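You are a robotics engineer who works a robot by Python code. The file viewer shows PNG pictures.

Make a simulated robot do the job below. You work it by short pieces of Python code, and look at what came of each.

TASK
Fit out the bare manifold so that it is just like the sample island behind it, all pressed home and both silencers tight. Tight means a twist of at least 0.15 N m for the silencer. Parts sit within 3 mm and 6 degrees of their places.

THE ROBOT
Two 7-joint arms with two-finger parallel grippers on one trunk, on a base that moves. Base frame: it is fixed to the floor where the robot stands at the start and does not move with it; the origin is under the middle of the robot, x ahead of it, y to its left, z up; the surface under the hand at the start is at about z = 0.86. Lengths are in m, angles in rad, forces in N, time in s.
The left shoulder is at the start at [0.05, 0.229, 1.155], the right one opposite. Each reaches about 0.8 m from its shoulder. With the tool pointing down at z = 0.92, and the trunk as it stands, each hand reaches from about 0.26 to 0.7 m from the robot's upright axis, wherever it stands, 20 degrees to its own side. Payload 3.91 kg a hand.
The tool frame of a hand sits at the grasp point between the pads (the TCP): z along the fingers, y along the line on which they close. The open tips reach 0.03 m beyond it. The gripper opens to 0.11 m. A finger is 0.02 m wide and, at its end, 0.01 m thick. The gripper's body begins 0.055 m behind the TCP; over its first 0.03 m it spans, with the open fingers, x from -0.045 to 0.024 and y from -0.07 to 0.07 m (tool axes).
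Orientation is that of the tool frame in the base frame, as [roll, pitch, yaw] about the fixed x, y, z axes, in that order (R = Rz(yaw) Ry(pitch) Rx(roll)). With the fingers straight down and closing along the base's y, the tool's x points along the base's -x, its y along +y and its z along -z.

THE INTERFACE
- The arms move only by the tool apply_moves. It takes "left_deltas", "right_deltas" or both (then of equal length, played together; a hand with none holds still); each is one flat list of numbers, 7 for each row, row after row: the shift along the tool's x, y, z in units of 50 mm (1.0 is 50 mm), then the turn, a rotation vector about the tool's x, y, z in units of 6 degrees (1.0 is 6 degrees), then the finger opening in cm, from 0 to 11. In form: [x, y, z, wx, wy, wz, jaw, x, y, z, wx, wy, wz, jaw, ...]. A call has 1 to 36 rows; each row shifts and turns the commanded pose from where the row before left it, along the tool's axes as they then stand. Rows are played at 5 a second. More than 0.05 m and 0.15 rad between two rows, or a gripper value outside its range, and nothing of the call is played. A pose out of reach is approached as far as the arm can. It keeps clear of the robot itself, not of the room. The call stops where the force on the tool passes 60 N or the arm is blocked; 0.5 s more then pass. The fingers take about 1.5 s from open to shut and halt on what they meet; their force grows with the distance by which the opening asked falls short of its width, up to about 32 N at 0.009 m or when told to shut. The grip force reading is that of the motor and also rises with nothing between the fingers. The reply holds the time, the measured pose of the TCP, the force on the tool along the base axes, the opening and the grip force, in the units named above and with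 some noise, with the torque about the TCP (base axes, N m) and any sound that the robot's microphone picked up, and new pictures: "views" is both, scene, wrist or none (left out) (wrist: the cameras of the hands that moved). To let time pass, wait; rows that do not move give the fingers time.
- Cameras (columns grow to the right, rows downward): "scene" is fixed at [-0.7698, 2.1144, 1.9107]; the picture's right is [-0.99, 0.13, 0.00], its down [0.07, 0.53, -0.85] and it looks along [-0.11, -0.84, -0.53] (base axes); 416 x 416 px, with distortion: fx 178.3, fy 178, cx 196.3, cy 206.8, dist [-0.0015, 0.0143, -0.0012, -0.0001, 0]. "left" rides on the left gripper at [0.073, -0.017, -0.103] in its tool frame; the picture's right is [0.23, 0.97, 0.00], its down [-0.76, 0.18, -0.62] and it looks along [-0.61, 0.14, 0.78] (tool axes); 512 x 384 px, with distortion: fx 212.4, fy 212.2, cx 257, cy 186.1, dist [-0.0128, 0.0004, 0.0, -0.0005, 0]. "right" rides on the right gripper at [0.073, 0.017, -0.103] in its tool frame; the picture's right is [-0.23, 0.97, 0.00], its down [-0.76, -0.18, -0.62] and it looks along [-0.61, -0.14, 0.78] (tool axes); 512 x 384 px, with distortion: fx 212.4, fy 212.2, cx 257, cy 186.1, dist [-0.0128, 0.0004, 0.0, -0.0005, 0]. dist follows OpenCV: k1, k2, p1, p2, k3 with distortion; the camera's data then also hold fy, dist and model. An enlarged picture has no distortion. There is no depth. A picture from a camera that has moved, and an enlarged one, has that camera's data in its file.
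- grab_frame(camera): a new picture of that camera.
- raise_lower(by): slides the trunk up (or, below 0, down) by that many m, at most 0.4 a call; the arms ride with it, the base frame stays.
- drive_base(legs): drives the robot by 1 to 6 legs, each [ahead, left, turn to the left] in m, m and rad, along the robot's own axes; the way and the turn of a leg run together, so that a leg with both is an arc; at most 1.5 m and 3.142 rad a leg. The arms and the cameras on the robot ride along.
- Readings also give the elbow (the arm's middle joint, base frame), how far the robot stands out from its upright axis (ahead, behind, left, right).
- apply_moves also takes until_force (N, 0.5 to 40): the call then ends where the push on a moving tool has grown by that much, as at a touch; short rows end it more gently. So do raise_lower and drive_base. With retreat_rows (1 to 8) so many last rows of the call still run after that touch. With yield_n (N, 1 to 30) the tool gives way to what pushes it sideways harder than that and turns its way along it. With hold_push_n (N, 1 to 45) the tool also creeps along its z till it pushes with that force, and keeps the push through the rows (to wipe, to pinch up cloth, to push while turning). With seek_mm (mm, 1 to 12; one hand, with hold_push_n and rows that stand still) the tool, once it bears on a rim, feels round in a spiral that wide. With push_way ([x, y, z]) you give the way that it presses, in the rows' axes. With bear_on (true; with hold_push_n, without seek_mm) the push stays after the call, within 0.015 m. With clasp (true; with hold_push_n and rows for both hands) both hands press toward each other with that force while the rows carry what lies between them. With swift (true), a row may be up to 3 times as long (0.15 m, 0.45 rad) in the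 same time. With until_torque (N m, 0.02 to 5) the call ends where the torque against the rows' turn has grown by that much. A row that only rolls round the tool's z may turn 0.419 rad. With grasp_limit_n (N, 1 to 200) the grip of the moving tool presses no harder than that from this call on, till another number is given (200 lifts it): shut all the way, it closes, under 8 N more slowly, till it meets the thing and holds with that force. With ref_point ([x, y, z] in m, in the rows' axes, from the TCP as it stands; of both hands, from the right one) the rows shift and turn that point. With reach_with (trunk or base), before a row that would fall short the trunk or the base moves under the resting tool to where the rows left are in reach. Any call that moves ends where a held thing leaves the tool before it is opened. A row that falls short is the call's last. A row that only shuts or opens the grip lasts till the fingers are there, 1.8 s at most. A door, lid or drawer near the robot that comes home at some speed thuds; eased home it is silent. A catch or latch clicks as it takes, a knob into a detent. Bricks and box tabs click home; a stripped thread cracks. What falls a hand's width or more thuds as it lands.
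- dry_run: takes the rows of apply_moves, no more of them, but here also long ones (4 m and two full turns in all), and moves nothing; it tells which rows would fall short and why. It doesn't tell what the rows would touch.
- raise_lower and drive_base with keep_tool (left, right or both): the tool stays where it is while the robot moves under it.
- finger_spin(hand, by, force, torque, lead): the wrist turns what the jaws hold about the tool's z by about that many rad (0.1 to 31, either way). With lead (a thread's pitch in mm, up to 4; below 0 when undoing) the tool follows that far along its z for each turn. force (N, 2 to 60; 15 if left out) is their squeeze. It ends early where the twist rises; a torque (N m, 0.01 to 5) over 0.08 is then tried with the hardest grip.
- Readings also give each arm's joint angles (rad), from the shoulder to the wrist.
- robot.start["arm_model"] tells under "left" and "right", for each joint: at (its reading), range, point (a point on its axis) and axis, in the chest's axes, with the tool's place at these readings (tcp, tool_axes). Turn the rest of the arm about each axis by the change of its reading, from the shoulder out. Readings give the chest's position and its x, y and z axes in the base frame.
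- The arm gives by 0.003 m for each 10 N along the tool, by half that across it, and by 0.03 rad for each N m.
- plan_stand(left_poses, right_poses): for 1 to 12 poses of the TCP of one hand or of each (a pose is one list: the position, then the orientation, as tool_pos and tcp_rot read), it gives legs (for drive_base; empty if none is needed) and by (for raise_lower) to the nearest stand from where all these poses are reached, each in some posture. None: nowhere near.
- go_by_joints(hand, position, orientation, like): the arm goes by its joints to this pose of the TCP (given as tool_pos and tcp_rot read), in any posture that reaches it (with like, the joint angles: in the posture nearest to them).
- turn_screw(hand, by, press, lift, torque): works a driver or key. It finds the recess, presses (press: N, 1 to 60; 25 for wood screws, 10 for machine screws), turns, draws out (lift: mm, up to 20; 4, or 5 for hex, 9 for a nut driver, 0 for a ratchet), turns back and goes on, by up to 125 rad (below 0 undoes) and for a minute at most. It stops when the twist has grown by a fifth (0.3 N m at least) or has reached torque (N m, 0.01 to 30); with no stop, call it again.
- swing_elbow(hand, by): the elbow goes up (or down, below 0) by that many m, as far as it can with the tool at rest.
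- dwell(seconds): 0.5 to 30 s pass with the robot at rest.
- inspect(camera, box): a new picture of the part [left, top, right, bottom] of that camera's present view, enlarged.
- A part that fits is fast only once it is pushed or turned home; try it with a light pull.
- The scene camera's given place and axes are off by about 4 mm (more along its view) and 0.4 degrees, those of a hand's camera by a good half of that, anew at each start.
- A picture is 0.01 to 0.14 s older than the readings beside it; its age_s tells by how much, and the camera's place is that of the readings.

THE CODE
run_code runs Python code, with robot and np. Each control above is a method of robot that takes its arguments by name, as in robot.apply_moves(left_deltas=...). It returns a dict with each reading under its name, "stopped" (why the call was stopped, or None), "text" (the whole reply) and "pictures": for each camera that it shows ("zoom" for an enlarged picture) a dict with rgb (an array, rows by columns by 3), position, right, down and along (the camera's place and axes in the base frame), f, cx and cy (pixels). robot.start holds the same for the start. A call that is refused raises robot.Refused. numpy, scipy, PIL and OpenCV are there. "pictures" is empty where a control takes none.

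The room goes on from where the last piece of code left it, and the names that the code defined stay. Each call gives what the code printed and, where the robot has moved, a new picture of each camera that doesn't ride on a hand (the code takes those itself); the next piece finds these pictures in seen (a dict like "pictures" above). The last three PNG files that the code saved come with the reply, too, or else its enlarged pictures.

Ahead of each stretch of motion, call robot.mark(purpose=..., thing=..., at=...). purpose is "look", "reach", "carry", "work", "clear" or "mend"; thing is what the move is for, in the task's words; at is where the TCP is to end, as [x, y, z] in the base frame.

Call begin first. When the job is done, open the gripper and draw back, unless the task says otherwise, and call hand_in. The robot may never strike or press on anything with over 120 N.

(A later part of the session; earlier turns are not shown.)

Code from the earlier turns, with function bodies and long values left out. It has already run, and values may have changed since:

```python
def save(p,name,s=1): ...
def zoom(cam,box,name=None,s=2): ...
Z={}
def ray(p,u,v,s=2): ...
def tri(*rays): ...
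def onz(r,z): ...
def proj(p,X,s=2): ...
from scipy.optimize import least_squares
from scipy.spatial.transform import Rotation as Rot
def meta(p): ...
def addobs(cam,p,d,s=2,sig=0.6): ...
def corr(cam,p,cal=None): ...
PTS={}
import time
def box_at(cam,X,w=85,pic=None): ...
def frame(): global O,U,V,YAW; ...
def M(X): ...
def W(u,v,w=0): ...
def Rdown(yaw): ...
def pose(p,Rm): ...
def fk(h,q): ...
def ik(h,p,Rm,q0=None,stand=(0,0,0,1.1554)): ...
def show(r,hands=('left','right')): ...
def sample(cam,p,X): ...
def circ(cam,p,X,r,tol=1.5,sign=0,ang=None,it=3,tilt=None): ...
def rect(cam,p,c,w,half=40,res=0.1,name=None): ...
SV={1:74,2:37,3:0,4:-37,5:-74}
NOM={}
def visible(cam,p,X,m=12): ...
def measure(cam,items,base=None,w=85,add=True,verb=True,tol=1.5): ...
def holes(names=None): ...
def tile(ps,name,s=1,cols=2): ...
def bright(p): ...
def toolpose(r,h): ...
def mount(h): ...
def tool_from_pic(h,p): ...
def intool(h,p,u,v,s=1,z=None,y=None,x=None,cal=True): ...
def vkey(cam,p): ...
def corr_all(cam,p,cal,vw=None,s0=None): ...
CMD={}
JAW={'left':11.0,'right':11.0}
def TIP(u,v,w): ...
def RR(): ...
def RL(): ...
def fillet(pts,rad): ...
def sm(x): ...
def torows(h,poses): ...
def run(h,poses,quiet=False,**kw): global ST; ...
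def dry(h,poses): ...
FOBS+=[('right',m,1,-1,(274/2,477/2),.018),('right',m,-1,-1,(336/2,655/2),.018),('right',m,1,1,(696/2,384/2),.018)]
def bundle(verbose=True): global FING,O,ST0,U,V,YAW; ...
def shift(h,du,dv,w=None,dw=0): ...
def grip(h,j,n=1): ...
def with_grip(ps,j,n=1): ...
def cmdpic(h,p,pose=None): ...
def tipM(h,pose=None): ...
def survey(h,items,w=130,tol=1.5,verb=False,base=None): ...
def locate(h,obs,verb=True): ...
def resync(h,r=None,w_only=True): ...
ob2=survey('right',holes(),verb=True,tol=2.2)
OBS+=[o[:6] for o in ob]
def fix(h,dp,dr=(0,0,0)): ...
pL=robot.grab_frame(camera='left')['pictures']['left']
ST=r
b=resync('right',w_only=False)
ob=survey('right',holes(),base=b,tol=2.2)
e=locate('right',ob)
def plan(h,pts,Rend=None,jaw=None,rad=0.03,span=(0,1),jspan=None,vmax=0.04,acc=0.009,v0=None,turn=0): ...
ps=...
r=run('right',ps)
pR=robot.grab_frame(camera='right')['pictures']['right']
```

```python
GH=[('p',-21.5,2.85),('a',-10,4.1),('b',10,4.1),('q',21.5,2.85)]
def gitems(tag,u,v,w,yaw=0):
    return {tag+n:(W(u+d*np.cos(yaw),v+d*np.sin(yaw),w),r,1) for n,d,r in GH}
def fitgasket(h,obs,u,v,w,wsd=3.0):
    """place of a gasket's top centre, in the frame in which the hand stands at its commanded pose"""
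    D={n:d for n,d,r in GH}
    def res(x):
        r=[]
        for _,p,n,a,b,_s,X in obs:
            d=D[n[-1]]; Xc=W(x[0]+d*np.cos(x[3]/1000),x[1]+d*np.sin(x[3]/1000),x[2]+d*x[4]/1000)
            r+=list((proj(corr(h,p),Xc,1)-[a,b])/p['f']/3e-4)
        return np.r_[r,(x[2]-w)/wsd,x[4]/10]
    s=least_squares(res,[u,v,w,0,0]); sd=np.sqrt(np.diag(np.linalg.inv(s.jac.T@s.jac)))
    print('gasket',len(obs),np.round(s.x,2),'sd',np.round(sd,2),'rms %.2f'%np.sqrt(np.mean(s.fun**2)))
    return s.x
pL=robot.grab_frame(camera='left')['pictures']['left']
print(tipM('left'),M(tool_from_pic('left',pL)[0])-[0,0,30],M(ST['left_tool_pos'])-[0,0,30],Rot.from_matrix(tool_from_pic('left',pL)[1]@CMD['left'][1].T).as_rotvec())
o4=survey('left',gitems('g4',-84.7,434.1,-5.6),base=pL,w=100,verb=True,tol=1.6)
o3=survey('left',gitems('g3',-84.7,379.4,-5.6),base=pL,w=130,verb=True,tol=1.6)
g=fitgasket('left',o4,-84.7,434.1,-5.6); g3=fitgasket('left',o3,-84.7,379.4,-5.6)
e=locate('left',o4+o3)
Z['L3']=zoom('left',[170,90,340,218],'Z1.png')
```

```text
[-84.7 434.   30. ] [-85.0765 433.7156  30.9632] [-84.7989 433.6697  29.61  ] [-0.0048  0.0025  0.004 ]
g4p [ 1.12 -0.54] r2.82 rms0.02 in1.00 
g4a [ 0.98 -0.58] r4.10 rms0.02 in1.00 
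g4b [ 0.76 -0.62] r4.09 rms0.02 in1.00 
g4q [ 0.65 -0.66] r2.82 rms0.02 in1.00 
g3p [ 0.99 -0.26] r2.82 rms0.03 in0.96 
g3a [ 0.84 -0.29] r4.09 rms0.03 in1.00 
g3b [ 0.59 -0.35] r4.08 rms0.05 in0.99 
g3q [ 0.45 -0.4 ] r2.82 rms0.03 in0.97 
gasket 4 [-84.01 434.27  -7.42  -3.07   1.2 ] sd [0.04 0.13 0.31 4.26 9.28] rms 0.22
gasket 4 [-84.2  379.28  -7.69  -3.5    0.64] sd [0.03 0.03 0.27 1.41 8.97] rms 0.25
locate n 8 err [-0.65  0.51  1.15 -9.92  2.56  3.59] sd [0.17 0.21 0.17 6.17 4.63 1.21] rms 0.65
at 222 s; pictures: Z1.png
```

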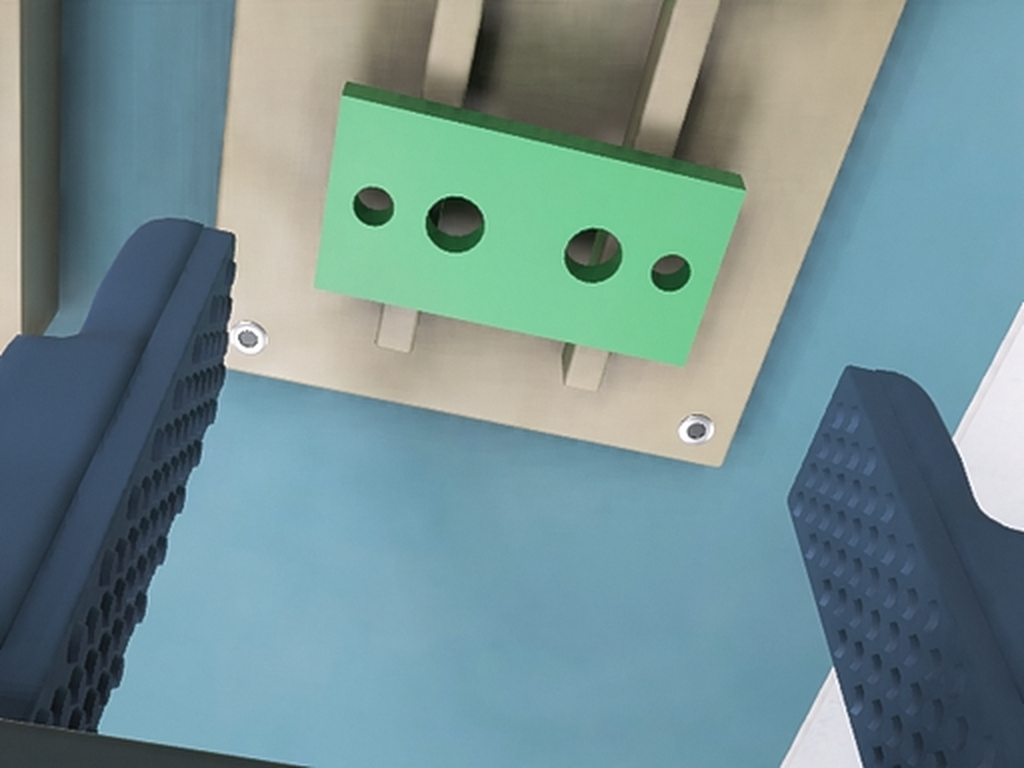

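```python
def repose(obs,real):
    out=[];ms={}
    for o in obs:
        m=ms.setdefault(id(o[1]),{**o[1],**{k:real[k] for k in ('position','right','down','along')}})
        out.append((o[0],m,o[2],o[3],o[4],o[5]))
    return out
# drop the entries that carried a commanded pose, put them back with the camera's own pose
keys=list(dict.fromkeys(vkey(o[0],o[1]) for o in OBS)); print(len(keys),[k[:4] for k in keys[-3:]])
A=[o for o in OBS if vkey(o[0],o[1])==keys[-2]];B_=[o for o in OBS if vkey(o[0],o[1])==keys[-1]]
OBS=[o for o in OBS if vkey(o[0],o[1]) not in keys[-2:]]+repose(A,Z['R5'])+repose(B_,Z['R6'])+repose(ob2,Z['R7'])+repose(ob,Z['R14'])+repose(o4+o3,pL)
addobs('left',Z['L3'],{'gt4r':(248,338),'gt4f':(696,430)},sig=1)
m=meta(Z['L3'])
FOBS+=[('left',m,1,-1,(236/2,234/2),.034),('left',m,1,1,(846/2,366/2),.034),('left',m,-1,1,(787/2,503/2),.034)]
t=time.time();s=bundle();print(time.time()-t)
for n in sorted(PTS):
    if n[0] in 'gwpv' and n[-1] in 'pqfrn': print(n,np.round(M(PTS[n]),1),end='; ')
print(); g=fitgasket('left',o4,-84.7,434.1,-5.6); print(tipM('left'))
```

```text
8 [('right', np.float64(0.4566), np.float64(-0.2061), np.float64(1.0618)), ('right', np.float64(0.4461), np.float64(-0.0554), np.float64(1.0524)), ('right', np.float64(0.4453), np.float64(-0.0559), np.float64(1.0346))]
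rms 0.5984143264104168
left [-1.05  0.4   2.09  2.43  0.82  0.12] [0.25 1.07 1.37 2.02 1.41 1.07]
right [-2.46  0.44 -2.31  0.42  0.62  1.74] [0.18 1.05 1.37 0.98 0.93 0.92]
O [0.5335 0.0277 0.8931] -9.07830006261593 [0.33 0.32 1.7  0.94] FING [0.0098 0.0011 0.0279] ST0 [ 0.0002  0.0009 -0.0001  0.0001]
right [ 0.457 -0.206  1.062] [ 0.23  0.96  0.13  1.04 -0.54 -0.31]
right [ 0.448 -0.056  1.053] [-0.99  0.92 -0.55  0.05  0.25 -0.01]
right [ 0.446 -0.056  1.034] [ 0.54  0.63  0.19  0.06 -0.1   0.14]
right [ 0.584 -0.113  1.034] [-0.58  0.39  0.81  0.72  0.15 -0.02]
right [0.601 0.084 1.031] [-1.62  0.15  0.46  0.07  0.28  0.11]
left [0.524 0.395 1.058] [-0.19  0.44  0.21  0.18  0.07 -0.02]
1.5548641681671143
g0p [-106.4  221.    -5.6]; g0q [-63.3 221.   -5.6]; g1p [-106.5  269.9   -5.6]; g1q [-63.6 269.8  -5.6]; g2p [-106.4  324.9   -5.5]; g2q [-63.6 324.6  -5.6]; g3p [-106.4  379.4   -5.6]; g3q [-63.6 380.   -5.5]; g4p [-106.4  434.3   -5.5]; g4q [-63.5 434.3  -5.5]; gt0f [-122.8  182.   -21.2]; gt4f [-122.7  467.1  -21.1]; gt4r [-46.9 467.3 -21.2]; p0f [ -94.6 -379.6   -5.8]; p0r [ -39.8 -379.8   -5.8]; p1f [ -94.7 -430.    -5.8]; p1r [ -40.  -430.    -5.8]; v1_fr [  7.2 255.9  19.3]; v1btn [ 20.7 269.7  22.6]; v2btn [ 21.  324.5  22.6]; v3btn [ 20.8 379.4  22.6]; v4btn [ 20.7 434.4  22.6]; vt0f [ -8.  182.   -9.5]; vt0r [ 77.9 181.9  -9.5]; vt4f [ -8.  467.4  -9.4]; vt4r [ 78.2 467.1  -9.4]; w0f [ -94.8 -209.7    0.1]; w0r [ -40.4 -209.6    0.2]; w1f [ -94.9 -259.4    0.2]; w1r [ -39.8 -259.3    0.1]; w2f [ -95.  -309.1    0.2]; w2r [ -39.8 -309.     0.1]; 
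gasket 4 [-84.27 434.69  -7.2   -2.88   1.17] sd [0.04 0.13 0.31 4.26 9.28] rms 0.20
[-84.9309 434.1254  30.1235]
at 222 s; pictures: none, as the robot has not moved
```

```python
def Ry(R0,mrad): return Rot.from_rotvec([0,0,mrad/1000]).as_matrix()@R0
ps=plan('left',[TIP(g[0],g[1],-11.0)],Ry(CMD['left'][1],g[3]),vmax=0.02)
r=run('left',with_grip(ps,5.0))
pL=robot.grab_frame(camera='left')['pictures']['left']; print(M(tool_from_pic('left',pL)[0])-[0,0,30])
Z['L4']=zoom('left',[170,90,340,218],'Z1.png')
c=tipM('left')
o=survey('left',gitems('g',c[0],c[1],c[2]+4),base=pL,w=110,verb=True,tol=1.6); gi=fitgasket('left',o,c[0],c[1],c[2]+4); print(gi[:3]-c)
```

```text
t 223.6 stopped: None
left tip [-83.73 434.12 -10.67] rot [3.14, -0.003, -1.727] F [0.1, 1.5, 0.4] T [0.02, -0.02, -0.02] open 0.056 gf 18.5
  rows 6 meas-cmd [ 0.59 -0.48  0.33] [-2.7  2.   5.1]
   ["left joints allow a turn about the tool's z of: [1.745, -4.189]"]
[-84.5625 433.5374 -11.5362]
gp [0.05 0.18] r2.87 rms0.02 in1.00 
ga [0.08 0.14] r4.17 rms0.02 in1.00 
gb [0.14 0.08] r4.16 rms0.02 in1.00 
gq [0.19 0.03] r2.87 rms0.02 in1.00 
gasket 4 [-84.1  434.55  -6.55  -4.19   1.03] sd [0.03 0.12 0.22 4.87 8.38] rms 0.10
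[ 0.1745 -0.1437  4.4501]
at 224 s; pictures: scene, Z1.png
```

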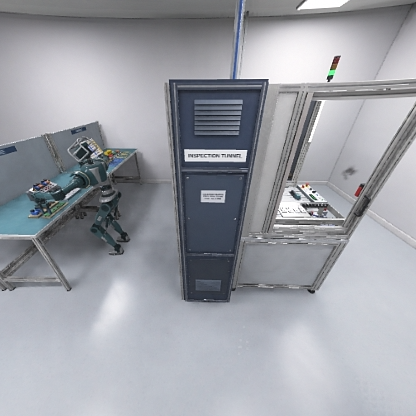

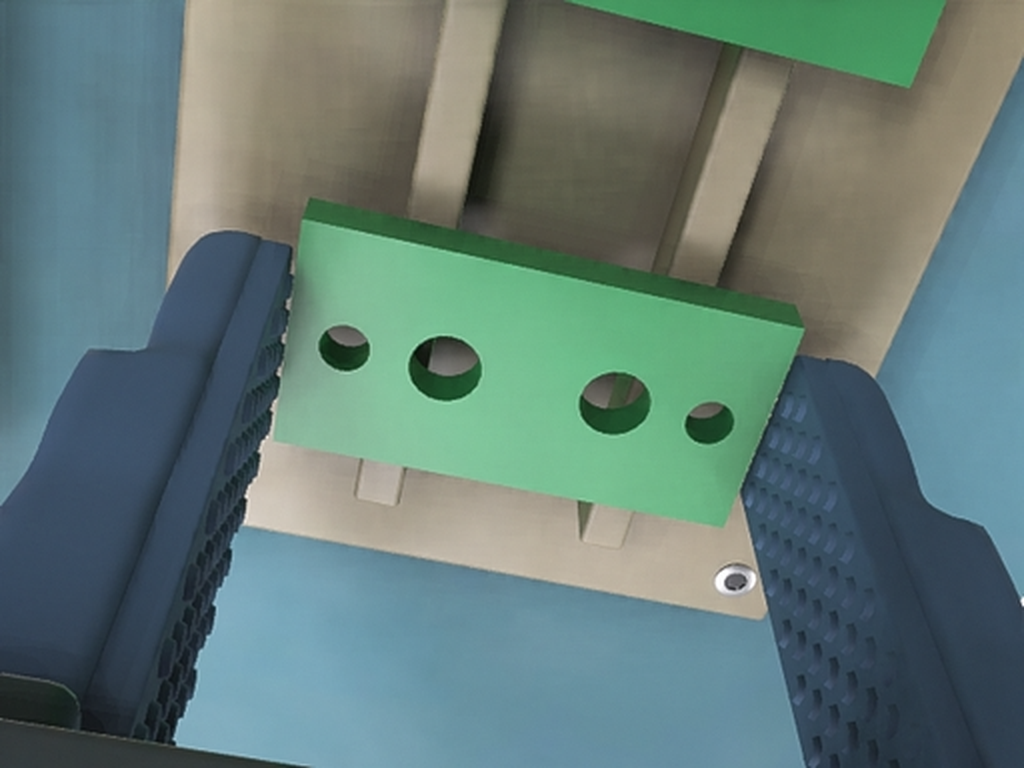

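```python
ps=plan('left',[shift('left',0,0,52),TIP(0,74,52),TIP(0,74,14)],RL(),rad=0.03,span=(0.1,0.9))
print(np.round([M(p[0])-[0,0,30] for p in ps],0).tolist())
robot.mark(purpose='carry',thing='gasket',at=[float(x) for x in TIP(0,74,0.5)])
r=run('left',ps)
pL=robot.grab_frame(camera='left')['pictures']['left']; save(pL,'L.png',2); print(M(tool_from_pic('left',pL)[0])-[0,0,30])
c=tipM('left')
o=survey('left',gitems('g',c[0],c[1],c[2]+4.4),base=pL,w=110,tol=1.6); gi=fitgasket('left',o,c[0],c[1],c[2]+4.4); print(gi[:3]-c)
ob=survey('left',holes(),base=pL,verb=True,tol=2); e=locate('left',ob)
Z['L5']=zoom('left',[170,70,340,198],'Z1.png')
```

```text
[[-84.0, 435.0, -5.0], [-84.0, 435.0, 9.0], [-84.0, 434.0, 29.0], [-83.0, 428.0, 44.0], [-79.0, 413.0, 51.0], [-74.0, 390.0, 52.0], [-67.0, 359.0, 52.0], [-58.0, 321.0, 52.0], [-49.0, 284.0, 52.0], [-40.0, 246.0, 52.0], [-31.0, 209.0, 52.0], [-23.0, 172.0, 52.0], [-15.0, 140.0, 52.0], [-9.0, 113.0, 52.0], [-4.0, 93.0, 51.0], [-1.0, 80.0, 43.0], [-0.0, 74.0, 29.0], [-0.0, 74.0, 18.0], [-0.0, 74.0, 14.0]]
t 227.8 stopped: None
left tip [ 2.11 73.08 16.53] rot [3.14, -0.005, -1.727] F [0.6, 0.1, 0.3] T [0.01, 0.01, -0.01] open 0.0559 gf 18.4
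  rows 19 meas-cmd [ 2.15 -0.77  2.53] [-4.7  2.4  2.2]
   ["left joints allow a turn about the tool's z of: [2.618, -3.142]"]
[ 1.9375 73.9744 15.8313]
gasket 1 [ 0.19 74.05 18.4   0.    0.  ] sd [7.0232e+02 2.8857e+06 3.0000e+00 1.3422e+08 1.0000e+01] rms 0.00
[0.1918 0.0486 4.4   ]
f1 [ 0.78 -1.06] r4.87 rms0.05 in1.00 
r1 [ 0.58 -0.89] r5.17 rms0.12 in0.67 BAD
a1 [-0.08 -0.59] r5.62 rms0.13 in0.33 BAD
b1 [0.34 0.24] r4.17 rms0.15 in0.36 BAD
f2 [ 0.69 -0.42] r4.87 rms0.06 in1.00 
r2 [ 0.19 -0.52] r4.87 rms0.06 in1.00 
a2 [-0.35 -0.7 ] r3.92 rms0.07 in1.00 
b2 [-0.72 -0.79] r3.93 rms0.07 in1.00 
f3 [0.59 0.31] r4.84 rms0.06 in1.00 
r3 [0.08 0.18] r4.85 rms0.06 in1.00 
a3 [-0.51 -0.01] r3.92 rms0.07 in1.00 
b3 [-0.9  -0.11] r3.93 rms0.07 in1.00 
s1 [-0.76 -0.32] r6.41 rms0.13 in0.38 BAD
locate n 9 err [ 0.71  0.15  2.64 -1.92 -1.    4.68] sd [0.06 0.06 0.22 2.55 2.57 0.59] rms 0.56
at 228 s; pictures: scene, L.png, Z1.png
```

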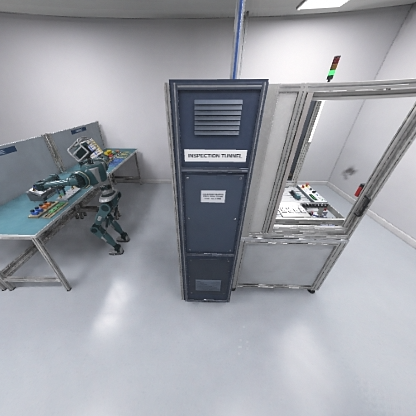

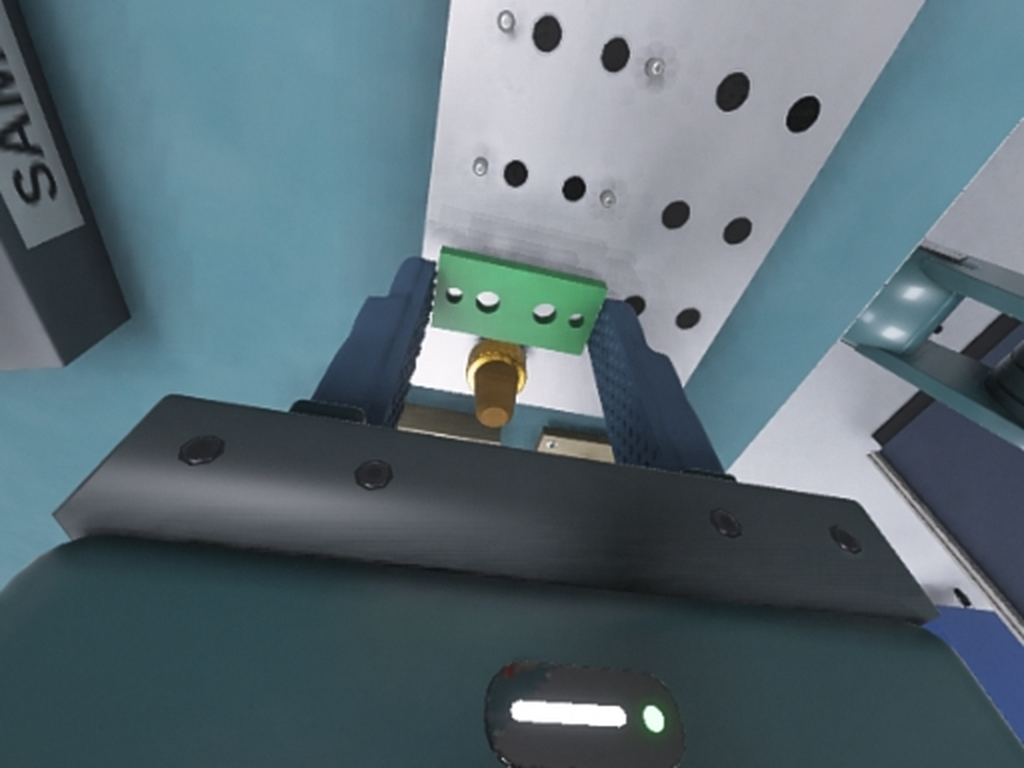

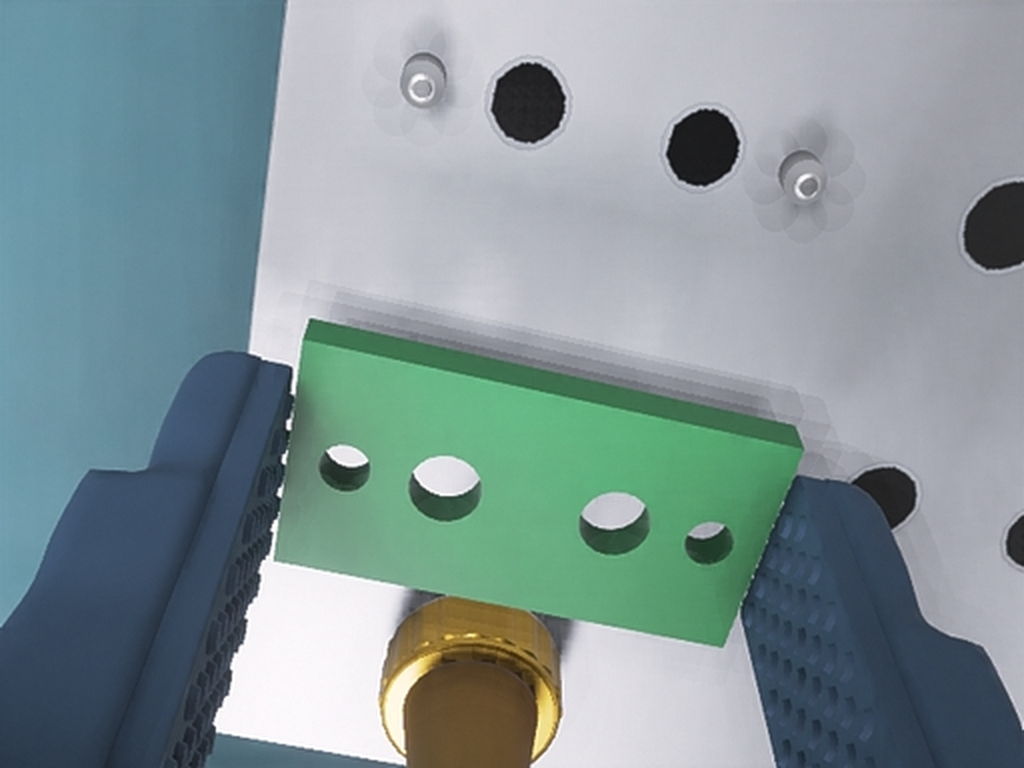

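```python
fix('left',e[:3],(-4,0,e[5]))
ps=plan('left',[TIP(-0.17,74.14,9),TIP(-0.17,74.14,-2)],Ry(RL(),1.3),rad=0.003,vmax=0.004,span=(0,0.35))
r=run('left',ps,until_force=5)
b=resync('left'); print(tipM('left'))
ob=survey('left',holes(),base=b); e=locate('left',ob)
Z['L6']=zoom('left',[170,70,340,198],'Z1.png')
```

```text
t 229.5 stopped: stopped in row 5 (left hand): the force on the tool changed by as much as was asked; the commanded pose now lies on the row's line, as far along as the tool got
left tip [ 0.05 73.32  1.13] rot [3.14, -0.003, -1.727] F [0.1, 1.0, 1.0] T [0.02, -0.02, -0.02] open 0.0559 gf 18.6
  rows 5 meas-cmd [ 0.27 -0.73  3.13] [-2.7  2.   0.9]
   ["left joints allow a turn about the tool's z of: [2.618, -3.316]", "stopped in row 5 (left hand): the force on the tool changed by as much as was asked; the commanded pose now lies on the row's line, as far along as the tool got"]
[-0.17   74.14    0.9729]
locate n 9 err [-0.47  0.46  0.1  -2.11 -0.32  3.16] sd [0.04 0.03 0.19 2.25 2.21 0.55] rms 0.48
at 230 s; pictures: scene, Z1.png
```

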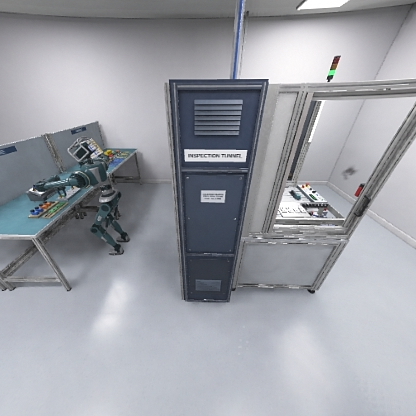

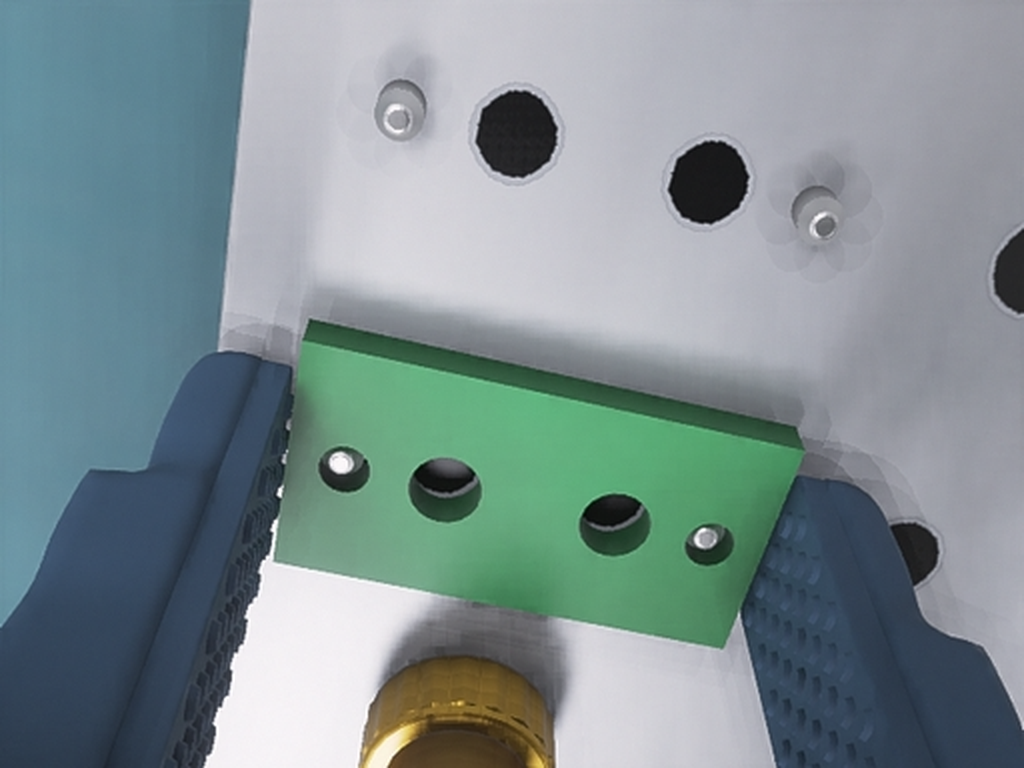

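```python
GP={3:(-85.0,379.7),2:(-85.0,324.8),1:(-85.0,269.8),0:(-84.9,221.0)}
def fl(x): return [float(a) for a in x]
def to_gasket(k):
    u,v=GP[k]
    robot.mark(purpose='reach',thing='gasket',at=fl(TIP(u,v,-11)))
    op=grip('left',6.8); j=JAW['left']; JAW['left']=6.8
    ps=plan('left',[shift('left',0,0,48),TIP(u,v,48),TIP(u,v,12)],RL(),rad=0.03,span=(0.2,0.9))
    r=run('left',op+ps)
    b=robot.grab_frame(camera='left')['pictures']['left']
    o=survey('left',gitems('g',u,v,-6.0),base=b,w=110,tol=2.0); g=fitgasket('left',o,u,v,-6.0)
    return b,o,g
def take_gasket(g):
    ps=plan('left',[TIP(g[0],g[1],g[2]-4.3)],Ry(CMD['left'][1],g[3]),vmax=0.015)
    r=run('left',with_grip(ps,5.0))
    c=tipM('left'); o=survey('left',gitems('g',c[0],c[1],c[2]+4.3),w=110,tol=1.4); gi=fitgasket('left',o,c[0],c[1],c[2]+4.3)
    yaw=Rot.from_matrix(CMD['left'][1]@RL().T).as_rotvec()[2]*1000
    ih=np.r_[gi[:3]-c,gi[3]-yaw]; print('in hand',np.round(ih,2)); assert len(o)>=3
    return ih
def over_station(v,thing,hover,high=52,end=0.5,v0=None):
    robot.mark(purpose='carry',thing=thing,at=fl(TIP(0,v,end)))
    ps=plan('left',[shift('left',0,0,high),TIP(0,v,high),TIP(0,v,hover)],RL(),rad=0.03,span=(0.1,0.9),v0=v0)
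    r=run('left',ps)
    b=robot.grab_frame(camera='left')['pictures']['left']
    ob=survey('left',holes(FREE),base=b,tol=2); e=locate('left',ob)
    return b,ob,e
FREE=[n for n in NOM if n[0]!='s' and n not in('a1','b1')]
fix('left',e[:3]*[1,1,1],(0,0,e[5]))
b,o,g=to_gasket(3)
Z['t']=zoom('left',[170,70,340,198],'Z1.png')
Z['S']=zoom('scene',[54,184,84,204],'Z2.png',2)
```

```text
t 233.7 stopped: None
left tip [-82.72 378.9   10.43] rot [-3.141, 0.001, -1.735] F [0.4, 0.6, -0.2] T [0.0, 0.02, 0.0] open 0.0676 gf 0.2
  rows 18 meas-cmd [ 2.27 -0.83 -1.57] [ 0.9 -0.7 -5.8]
   ["left joints allow a turn about the tool's z of: [1.92, -4.014]"]
gasket 4 [-86.16 379.41  -5.61   5.44  -0.57] sd [0.04 0.13 0.27 4.51 8.95] rms 0.10
at 234 s; pictures: scene, Z1.png, Z2.png
```

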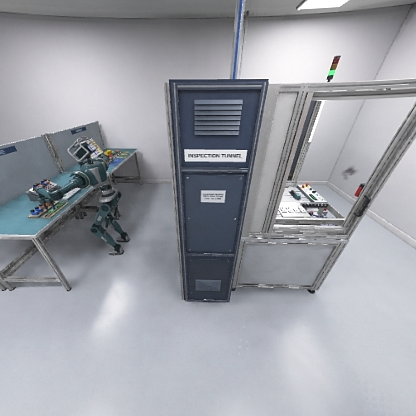

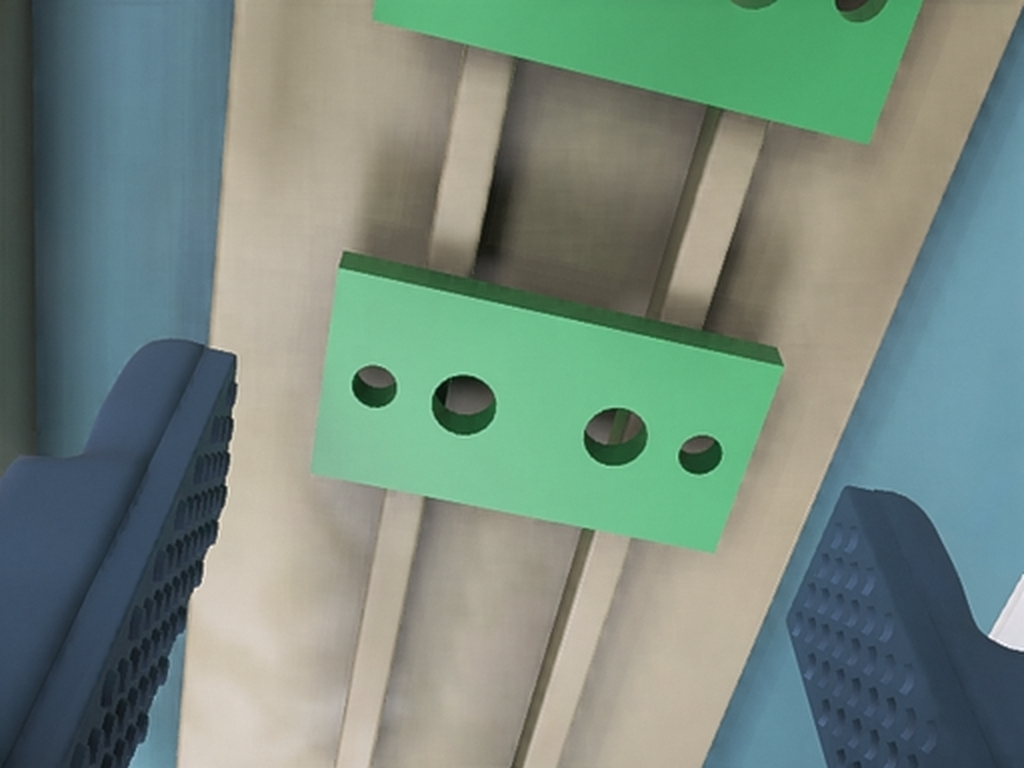

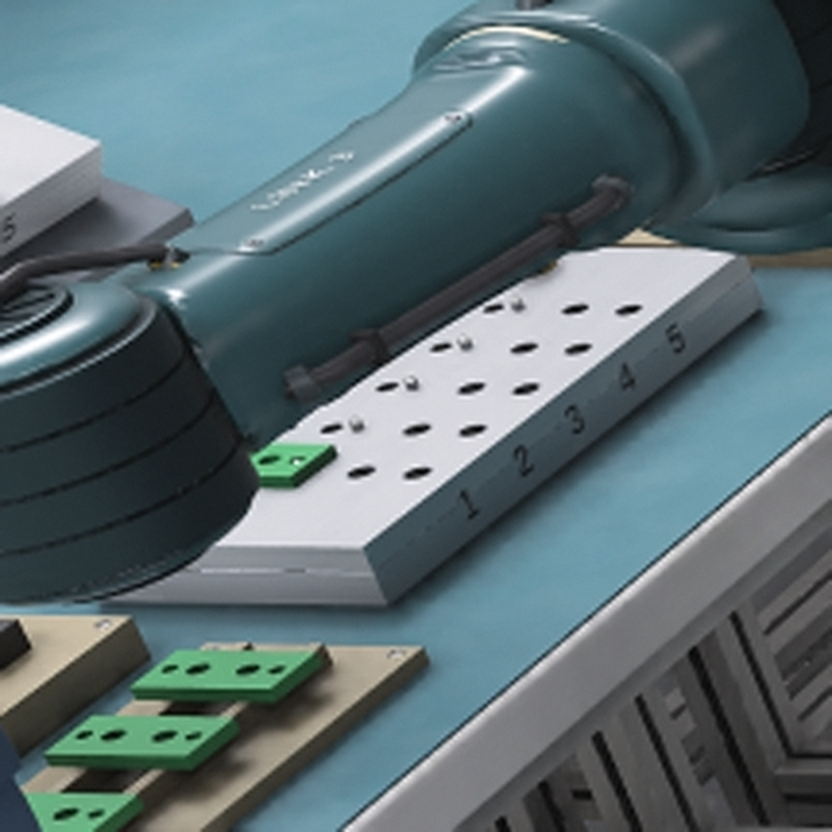

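```python
def set_gasket(v,ih,e):
    fix('left',e[:3])
    dy=-(e[5]+ih[3]); Rt=Ry(CMD['left'][1],dy) if abs(dy)>8 else CMD['left'][1]
    ps=plan('left',[TIP(-ih[0],v-ih[1],8.5),TIP(-ih[0],v-ih[1],-2)],Rt,rad=0.003,vmax=0.004,span=(0,0.35))
    r=run('left',ps,until_force=5)
    b=resync('left')
    ob=survey('left',holes(FREE),base=b); e=locate('left',ob); fix('left',[0,0,e[2]])
    top=tipM('left')[2]+ih[2]; print('gasket top at',round(top,2),'centre',np.round(tipM('left')[:2]+e[:2]+ih[:2],2))
    return top
fix('left',[0,0,0],(0,0,-4)); g[3]-=4
ih=take_gasket(g)
FREE=[n for n in FREE if n not in('a2','b2')]
b,ob,e=over_station(37,'gasket',13)
assert len(ob)>=4 and np.abs(e[:3]).max()<4
top=set_gasket(37,ih,e)
Z['t']=zoom('left',[170,70,340,198],'Z1.png')
```

```text
t 235.5 stopped: None
left tip [-83.74 378.13 -10.97] rot [3.141, 0.001, -1.735] F [0.3, 0.0, 0.9] T [0.0, 0.02, 0.02] open 0.0556 gf 19.4
  rows 5 meas-cmd [ 2.44 -1.3  -1.05] [ 1.1  0.4 -3.2]
   ["left joints allow a turn about the tool's z of: [1.92, -4.014]"]
gasket 4 [-85.97 379.78  -5.95  -0.7    1.08] sd [0.03 0.12 0.22 4.9  8.4 ] rms 0.10
in hand [0.19 0.38 3.96 1.86]
t 239.6 stopped: None
left tip [ 1.46 36.07 13.63] rot [3.14, 0.0, -1.733] F [-0.2, 0.7, -0.2] T [-0.03, -0.02, 0.01] open 0.0556 gf 18.6
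  rows 18 meas-cmd [ 1.51 -0.93  0.63] [ 0.3  1.6 -3.8]
   ["left joints allow a turn about the tool's z of: [2.793, -3.142]"]
locate n 9 err [ 0.86  1.12  0.64  2.25 -2.54 -3.17] sd [0.05 0.05 0.22 2.45 2.53 0.56] rms 0.50
t 241.3 stopped: stopped in row 5 (left hand): the force on the tool changed by as much as was asked; the commanded pose now lies on the row's line, as far along as the tool got
left tip [ 0.54 35.36  0.83] rot [-3.141, 0.002, -1.735] F [-0.7, 0.3, 0.3] T [0.0, 0.01, 0.05] open 0.0556 gf 19.3
  rows 5 meas-cmd [ 0.7  -1.32  2.83] [ 1.9 -0.9 -5.8]
   ["left joints allow a turn about the tool's z of: [2.793, -3.142]", "stopped in row 5 (left hand): the force on the tool changed by as much as was asked; the commanded pose now lies on the row's line, as far along as the tool got"]
locate n 9 err [-0.04 -0.39 -0.04  2.76 -2.28 -3.81] sd [0.04 0.03 0.19 2.25 2.23 0.54] rms 0.50
gasket top at 4.97 centre [-0.04 36.61]
at 241 s; pictures: scene, Z1.png
```

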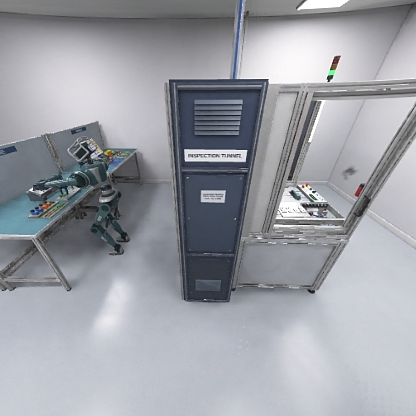

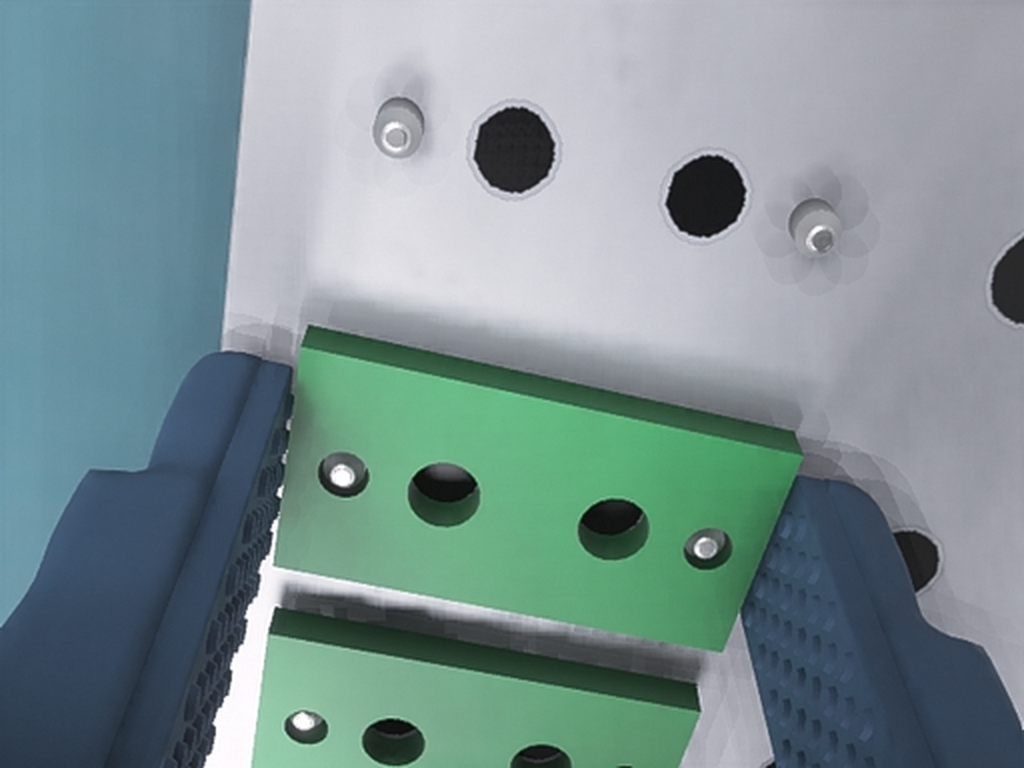

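```python
c=tipM('left')
o=survey('left',gitems('g',0,74,5),w=90,tol=1.5); fitgasket('left',o,0,74,5)
def gasket_cycle(k,st):
    global FREE
    b,o,g=to_gasket(k); assert len(o)>=3 and abs(g[2]+6)<2.5
    if abs(g[3])<8: g[3]=0
    ih=take_gasket(g)
    FREE=[n for n in FREE if n not in('a%d'%st,'b%d'%st)]
    b,ob,e=over_station(SV[st],'gasket',13)
    assert len(ob)>=3 and np.abs(e[:3]).max()<4
    return set_gasket(SV[st],ih,e)
top=gasket_cycle(2,3)
Z['t']=zoom('left',[170,70,340,198],'Z1.png')
```

```text
gasket 4 [-0.5  74.81  5.87  6.97 -0.89] sd [0.04 0.21 0.24 7.72 8.71] rms 0.18
t 245.4 stopped: None
left tip [-83.46 324.43  11.93] rot [3.141, 0.002, -1.733] F [-0.3, -0.6, -0.4] T [0.02, -0.01, -0.04] open 0.0676 gf 0.1
  rows 17 meas-cmd [ 1.55 -0.43 -0.07] [ 2.1  0.3 -3.8]
   ["left joints allow a turn about the tool's z of: [2.094, -3.665]"]
gasket 4 [-85.86 324.62  -5.7    4.63   0.05] sd [0.04 0.13 0.27 4.51 8.96] rms 0.10
t 247.1 stopped: None
left tip [-83.82 322.83 -11.07] rot [3.141, 0.001, -1.736] F [0.7, 0.4, 0.2] T [-0.05, 0.0, -0.02] open 0.0558 gf 19.3
  rows 5 meas-cmd [ 2.06 -1.82 -1.06] [ 1.1  0.4 -6.8]
   ["left joints allow a turn about the tool's z of: [2.094, -3.665]"]
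gasket 4 [-85.66 325.66  -5.58   3.63   0.31] sd [0.03 0.13 0.22 4.95 8.4 ] rms 0.10
in hand [0.19 1.04 4.42 3.63]
t 251.0 stopped: None
left tip [-0.83 -1.34 11.43] rot [3.141, 0.001, -1.736] F [-0.4, -0.6, 0.3] T [0.02, 0.0, -0.02] open 0.0558 gf 19.4
  rows 18 meas-cmd [-0.81 -1.37 -1.57] [ 1.1  0.4 -6.8]
   ["left joints allow a turn about the tool's z of: [2.793, -3.142]"]
locate n 10 err [-1.04 -0.12 -1.16  2.5  -2.4  -4.3 ] sd [0.05 0.03 0.16 1.23 2.5  0.5 ] rms 0.53
t 252.5 stopped: stopped in row 4 (left hand): the force on the tool changed by as much as was asked; the commanded pose now lies on the row's line, as far along as the tool got
left tip [ 1.54 -3.1   5.53] rot [-3.14, 0.001, -1.736] F [-1.1, 0.7, 0.5] T [0.02, 0.0, 0.0] open 0.0558 gf 19.4
  rows 4 meas-cmd [ 1.69 -2.09  7.53] [ 0.7 -1.7 -6.8]
   ["left joints allow a turn about the tool's z of: [2.793, -3.142]", "stopped in row 4 (left hand): the force on the tool changed by as much as was asked; the commanded pose now lies on the row's line, as far along as the tool got"]
locate n 9 err [ 0.72 -0.67 -0.13  2.51 -2.24 -3.86] sd [0.04 0.03 0.2  2.27 2.34 0.56] rms 0.51
gasket top at 9.48 centre [ 0.72 -0.67]
at 252 s; pictures: scene, Z1.png
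```

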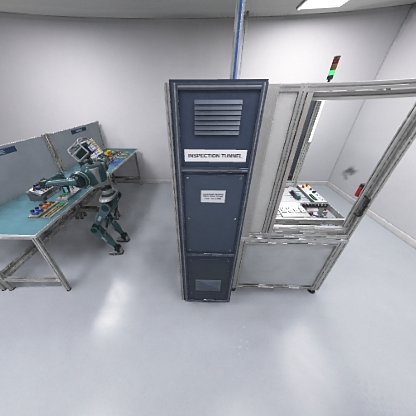

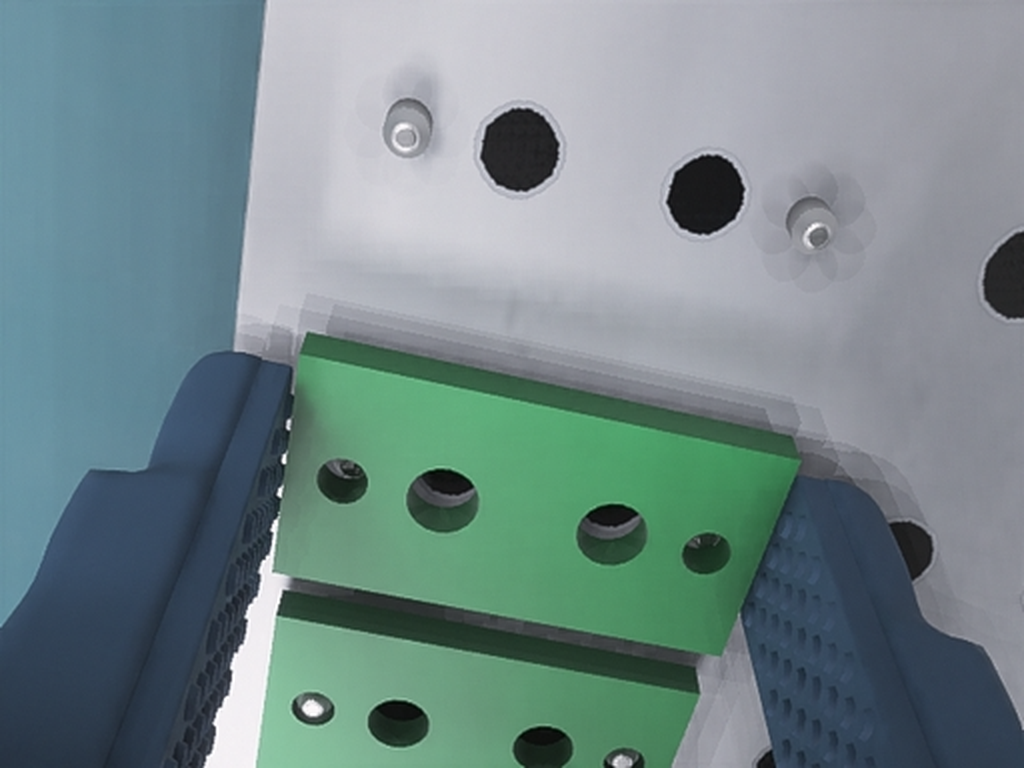

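```python
robot.mark(purpose='carry',thing='gasket',at=fl(TIP(0,0,0.5)))
ps=plan('left',[shift('left',-0.6,0.55,dw=0.3),shift('left',-0.6,0.55,-2)],rad=0.0005,vmax=0.003)
r=run('left',ps,until_force=6)
b=resync('left')
ob=survey('left',holes(FREE),base=b); e=locate('left',ob); fix('left',[0,0,e[2]])
print('top',tipM('left')[2]+4.42,'centre',tipM('left')[:2]+e[:2]+[0.19,1.04])
Z['t']=zoom('left',[170,70,340,198],'Z1.png')
```

```text
t 253.9 stopped: stopped in row 3 (left hand): the force on the tool changed by as much as was asked; the commanded pose now lies on the row's line, as far along as the tool got
left tip [ 0.86 -3.7   0.13] rot [3.141, 0.001, -1.736] F [0.0, 0.3, 0.7] T [-0.02, 0.02, 0.0] open 0.0558 gf 18.9
  rows 3 meas-cmd [ 1.67 -3.24  2.13] [ 1.1  0.4 -6.8]
   ["left joints allow a turn about the tool's z of: [2.793, -3.142]", "stopped in row 3 (left hand): the force on the tool changed by as much as was asked; the commanded pose now lies on the row's line, as far along as the tool got"]
locate n 9 err [ 1.06 -1.12  0.76  2.79 -2.15 -3.8 ] sd [0.04 0.03 0.19 2.25 2.25 0.54] rms 0.55
top 5.315382282754431 centre [ 0.4593 -0.5687]
at 254 s; pictures: scene, Z1.png
```

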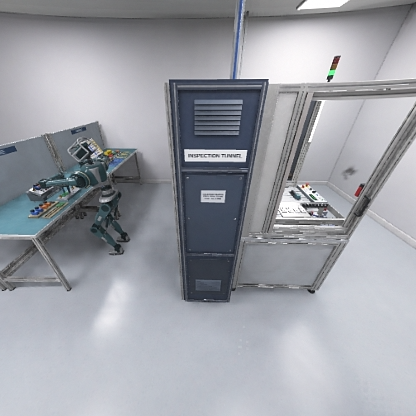

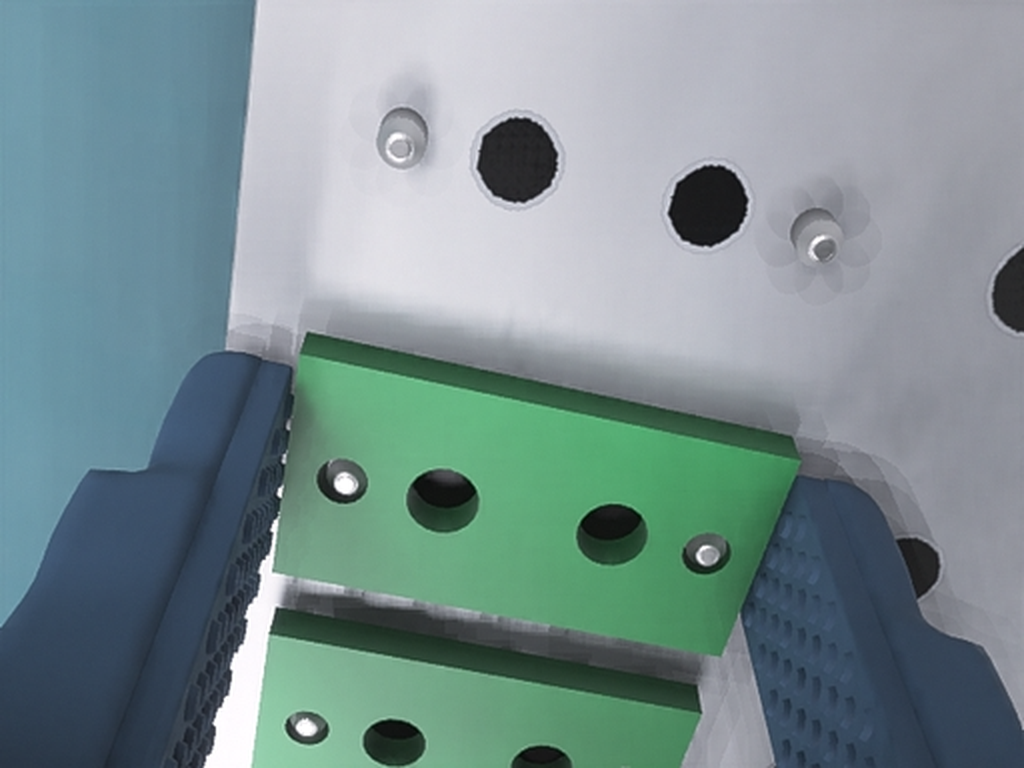

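```python
def set_gasket(v,ih,e):
    fix('left',e[:3])
    ps=plan('left',[TIP(-ih[0],v-ih[1],7),TIP(-ih[0],v-ih[1],-3)],rad=0.002,vmax=0.003,span=(0,0.35))
    r=run('left',ps,until_force=9)
    b=resync('left')
    ob=survey('left',holes(FREE),base=b); e=locate('left',ob); fix('left',[0,0,e[2]])
    top=tipM('left')[2]+ih[2]; print('gasket top at',round(top,2),'centre',np.round(tipM('left')[:2]+e[:2]+ih[:2],2))
    return top
def gasket_cycle(k,st):
    global FREE
    b,o,g=to_gasket(k); assert len(o)>=3 and abs(g[2]+6)<2.5
    if abs(g[3])<8: g[3]=0
    ih=take_gasket(g)
    FREE=[n for n in FREE if n not in('a%d'%st,'b%d'%st)]
    b,ob,e=over_station(SV[st],'gasket',11)
    assert len(ob)>=3 and np.abs(e[:3]).max()<4
    return set_gasket(SV[st],ih,e)
fix('left',[0.8,-0.8,0])
top=gasket_cycle(1,4)
Z['t']=zoom('left',[170,70,340,198],'Z1.png')
```

```text
t 257.9 stopped: None
left tip [-84.83 268.6   11.93] rot [3.139, 0.001, -1.736] F [-0.6, 0.2, 0.7] T [0.0, -0.01, -0.01] open 0.0679 gf 0.1
  rows 17 meas-cmd [ 0.24 -1.23 -0.07] [ 1.4  2.4 -6.8]
   ["left joints allow a turn about the tool's z of: [2.269, -3.491]"]
gasket 4 [-85.13 270.67  -5.41   5.89   0.19] sd [0.03 0.13 0.27 4.58 8.96] rms 0.09
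t 259.5 stopped: None
left tip [-83.98 268.72 -11.07] rot [3.141, 0.001, -1.736] F [0.0, 0.5, -1.2] T [0.02, 0.0, 0.02] open 0.0555 gf 19.1
  rows 5 meas-cmd [ 1.17 -1.97 -1.35] [ 1.1  0.4 -6.8]
   ["left joints allow a turn about the tool's z of: [2.269, -3.491]"]
gasket 4 [-84.95 270.13  -5.65  -1.69  -0.73] sd [0.03 0.12 0.22 4.83 8.39] rms 0.12
in hand [ 0.18 -0.54  4.06 -1.69]
t 263.4 stopped: None
left tip [  1.52 -38.23   9.63] rot [3.141, 0.001, -1.736] F [0.1, 0.0, 0.0] T [-0.02, -0.03, 0.05] open 0.0555 gf 19.1
  rows 18 meas-cmd [ 1.54 -1.26 -1.37] [ 1.1  0.4 -6.8]
   ["left joints allow a turn about the tool's z of: [2.793, -3.142]"]
locate n 6 err [ 1.31  0.38 -0.81  2.7  -0.39 -3.74] sd [0.06 0.07 0.27 1.65 3.26 0.77] rms 0.40
t 265.2 stopped: stopped in row 5 (left hand): the force on the tool changed by as much as was asked; the commanded pose now lies on the row's line, as far along as the tool got
left tip [  0.63 -38.98   0.33] rot [3.141, 0.001, -1.736] F [-0.3, 1.0, -0.6] T [-0.01, 0.0, 0.01] open 0.0555 gf 18.9
  rows 5 meas-cmd [ 0.82 -2.55  3.33] [ 1.1  0.4 -6.8]
   ["left joints allow a turn about the tool's z of: [2.793, -3.142]", "stopped in row 5 (left hand): the force on the tool changed by as much as was asked; the commanded pose now lies on the row's line, as far along as the tool got"]
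locate n 5 err [-0.18 -0.44  0.2   2.28  0.41 -3.66] sd [0.08 0.09 0.36 3.71 3.81 1.14] rms 0.38
gasket top at 4.72 centre [ -0.18 -37.44]
at 265 s; pictures: scene, Z1.png
```

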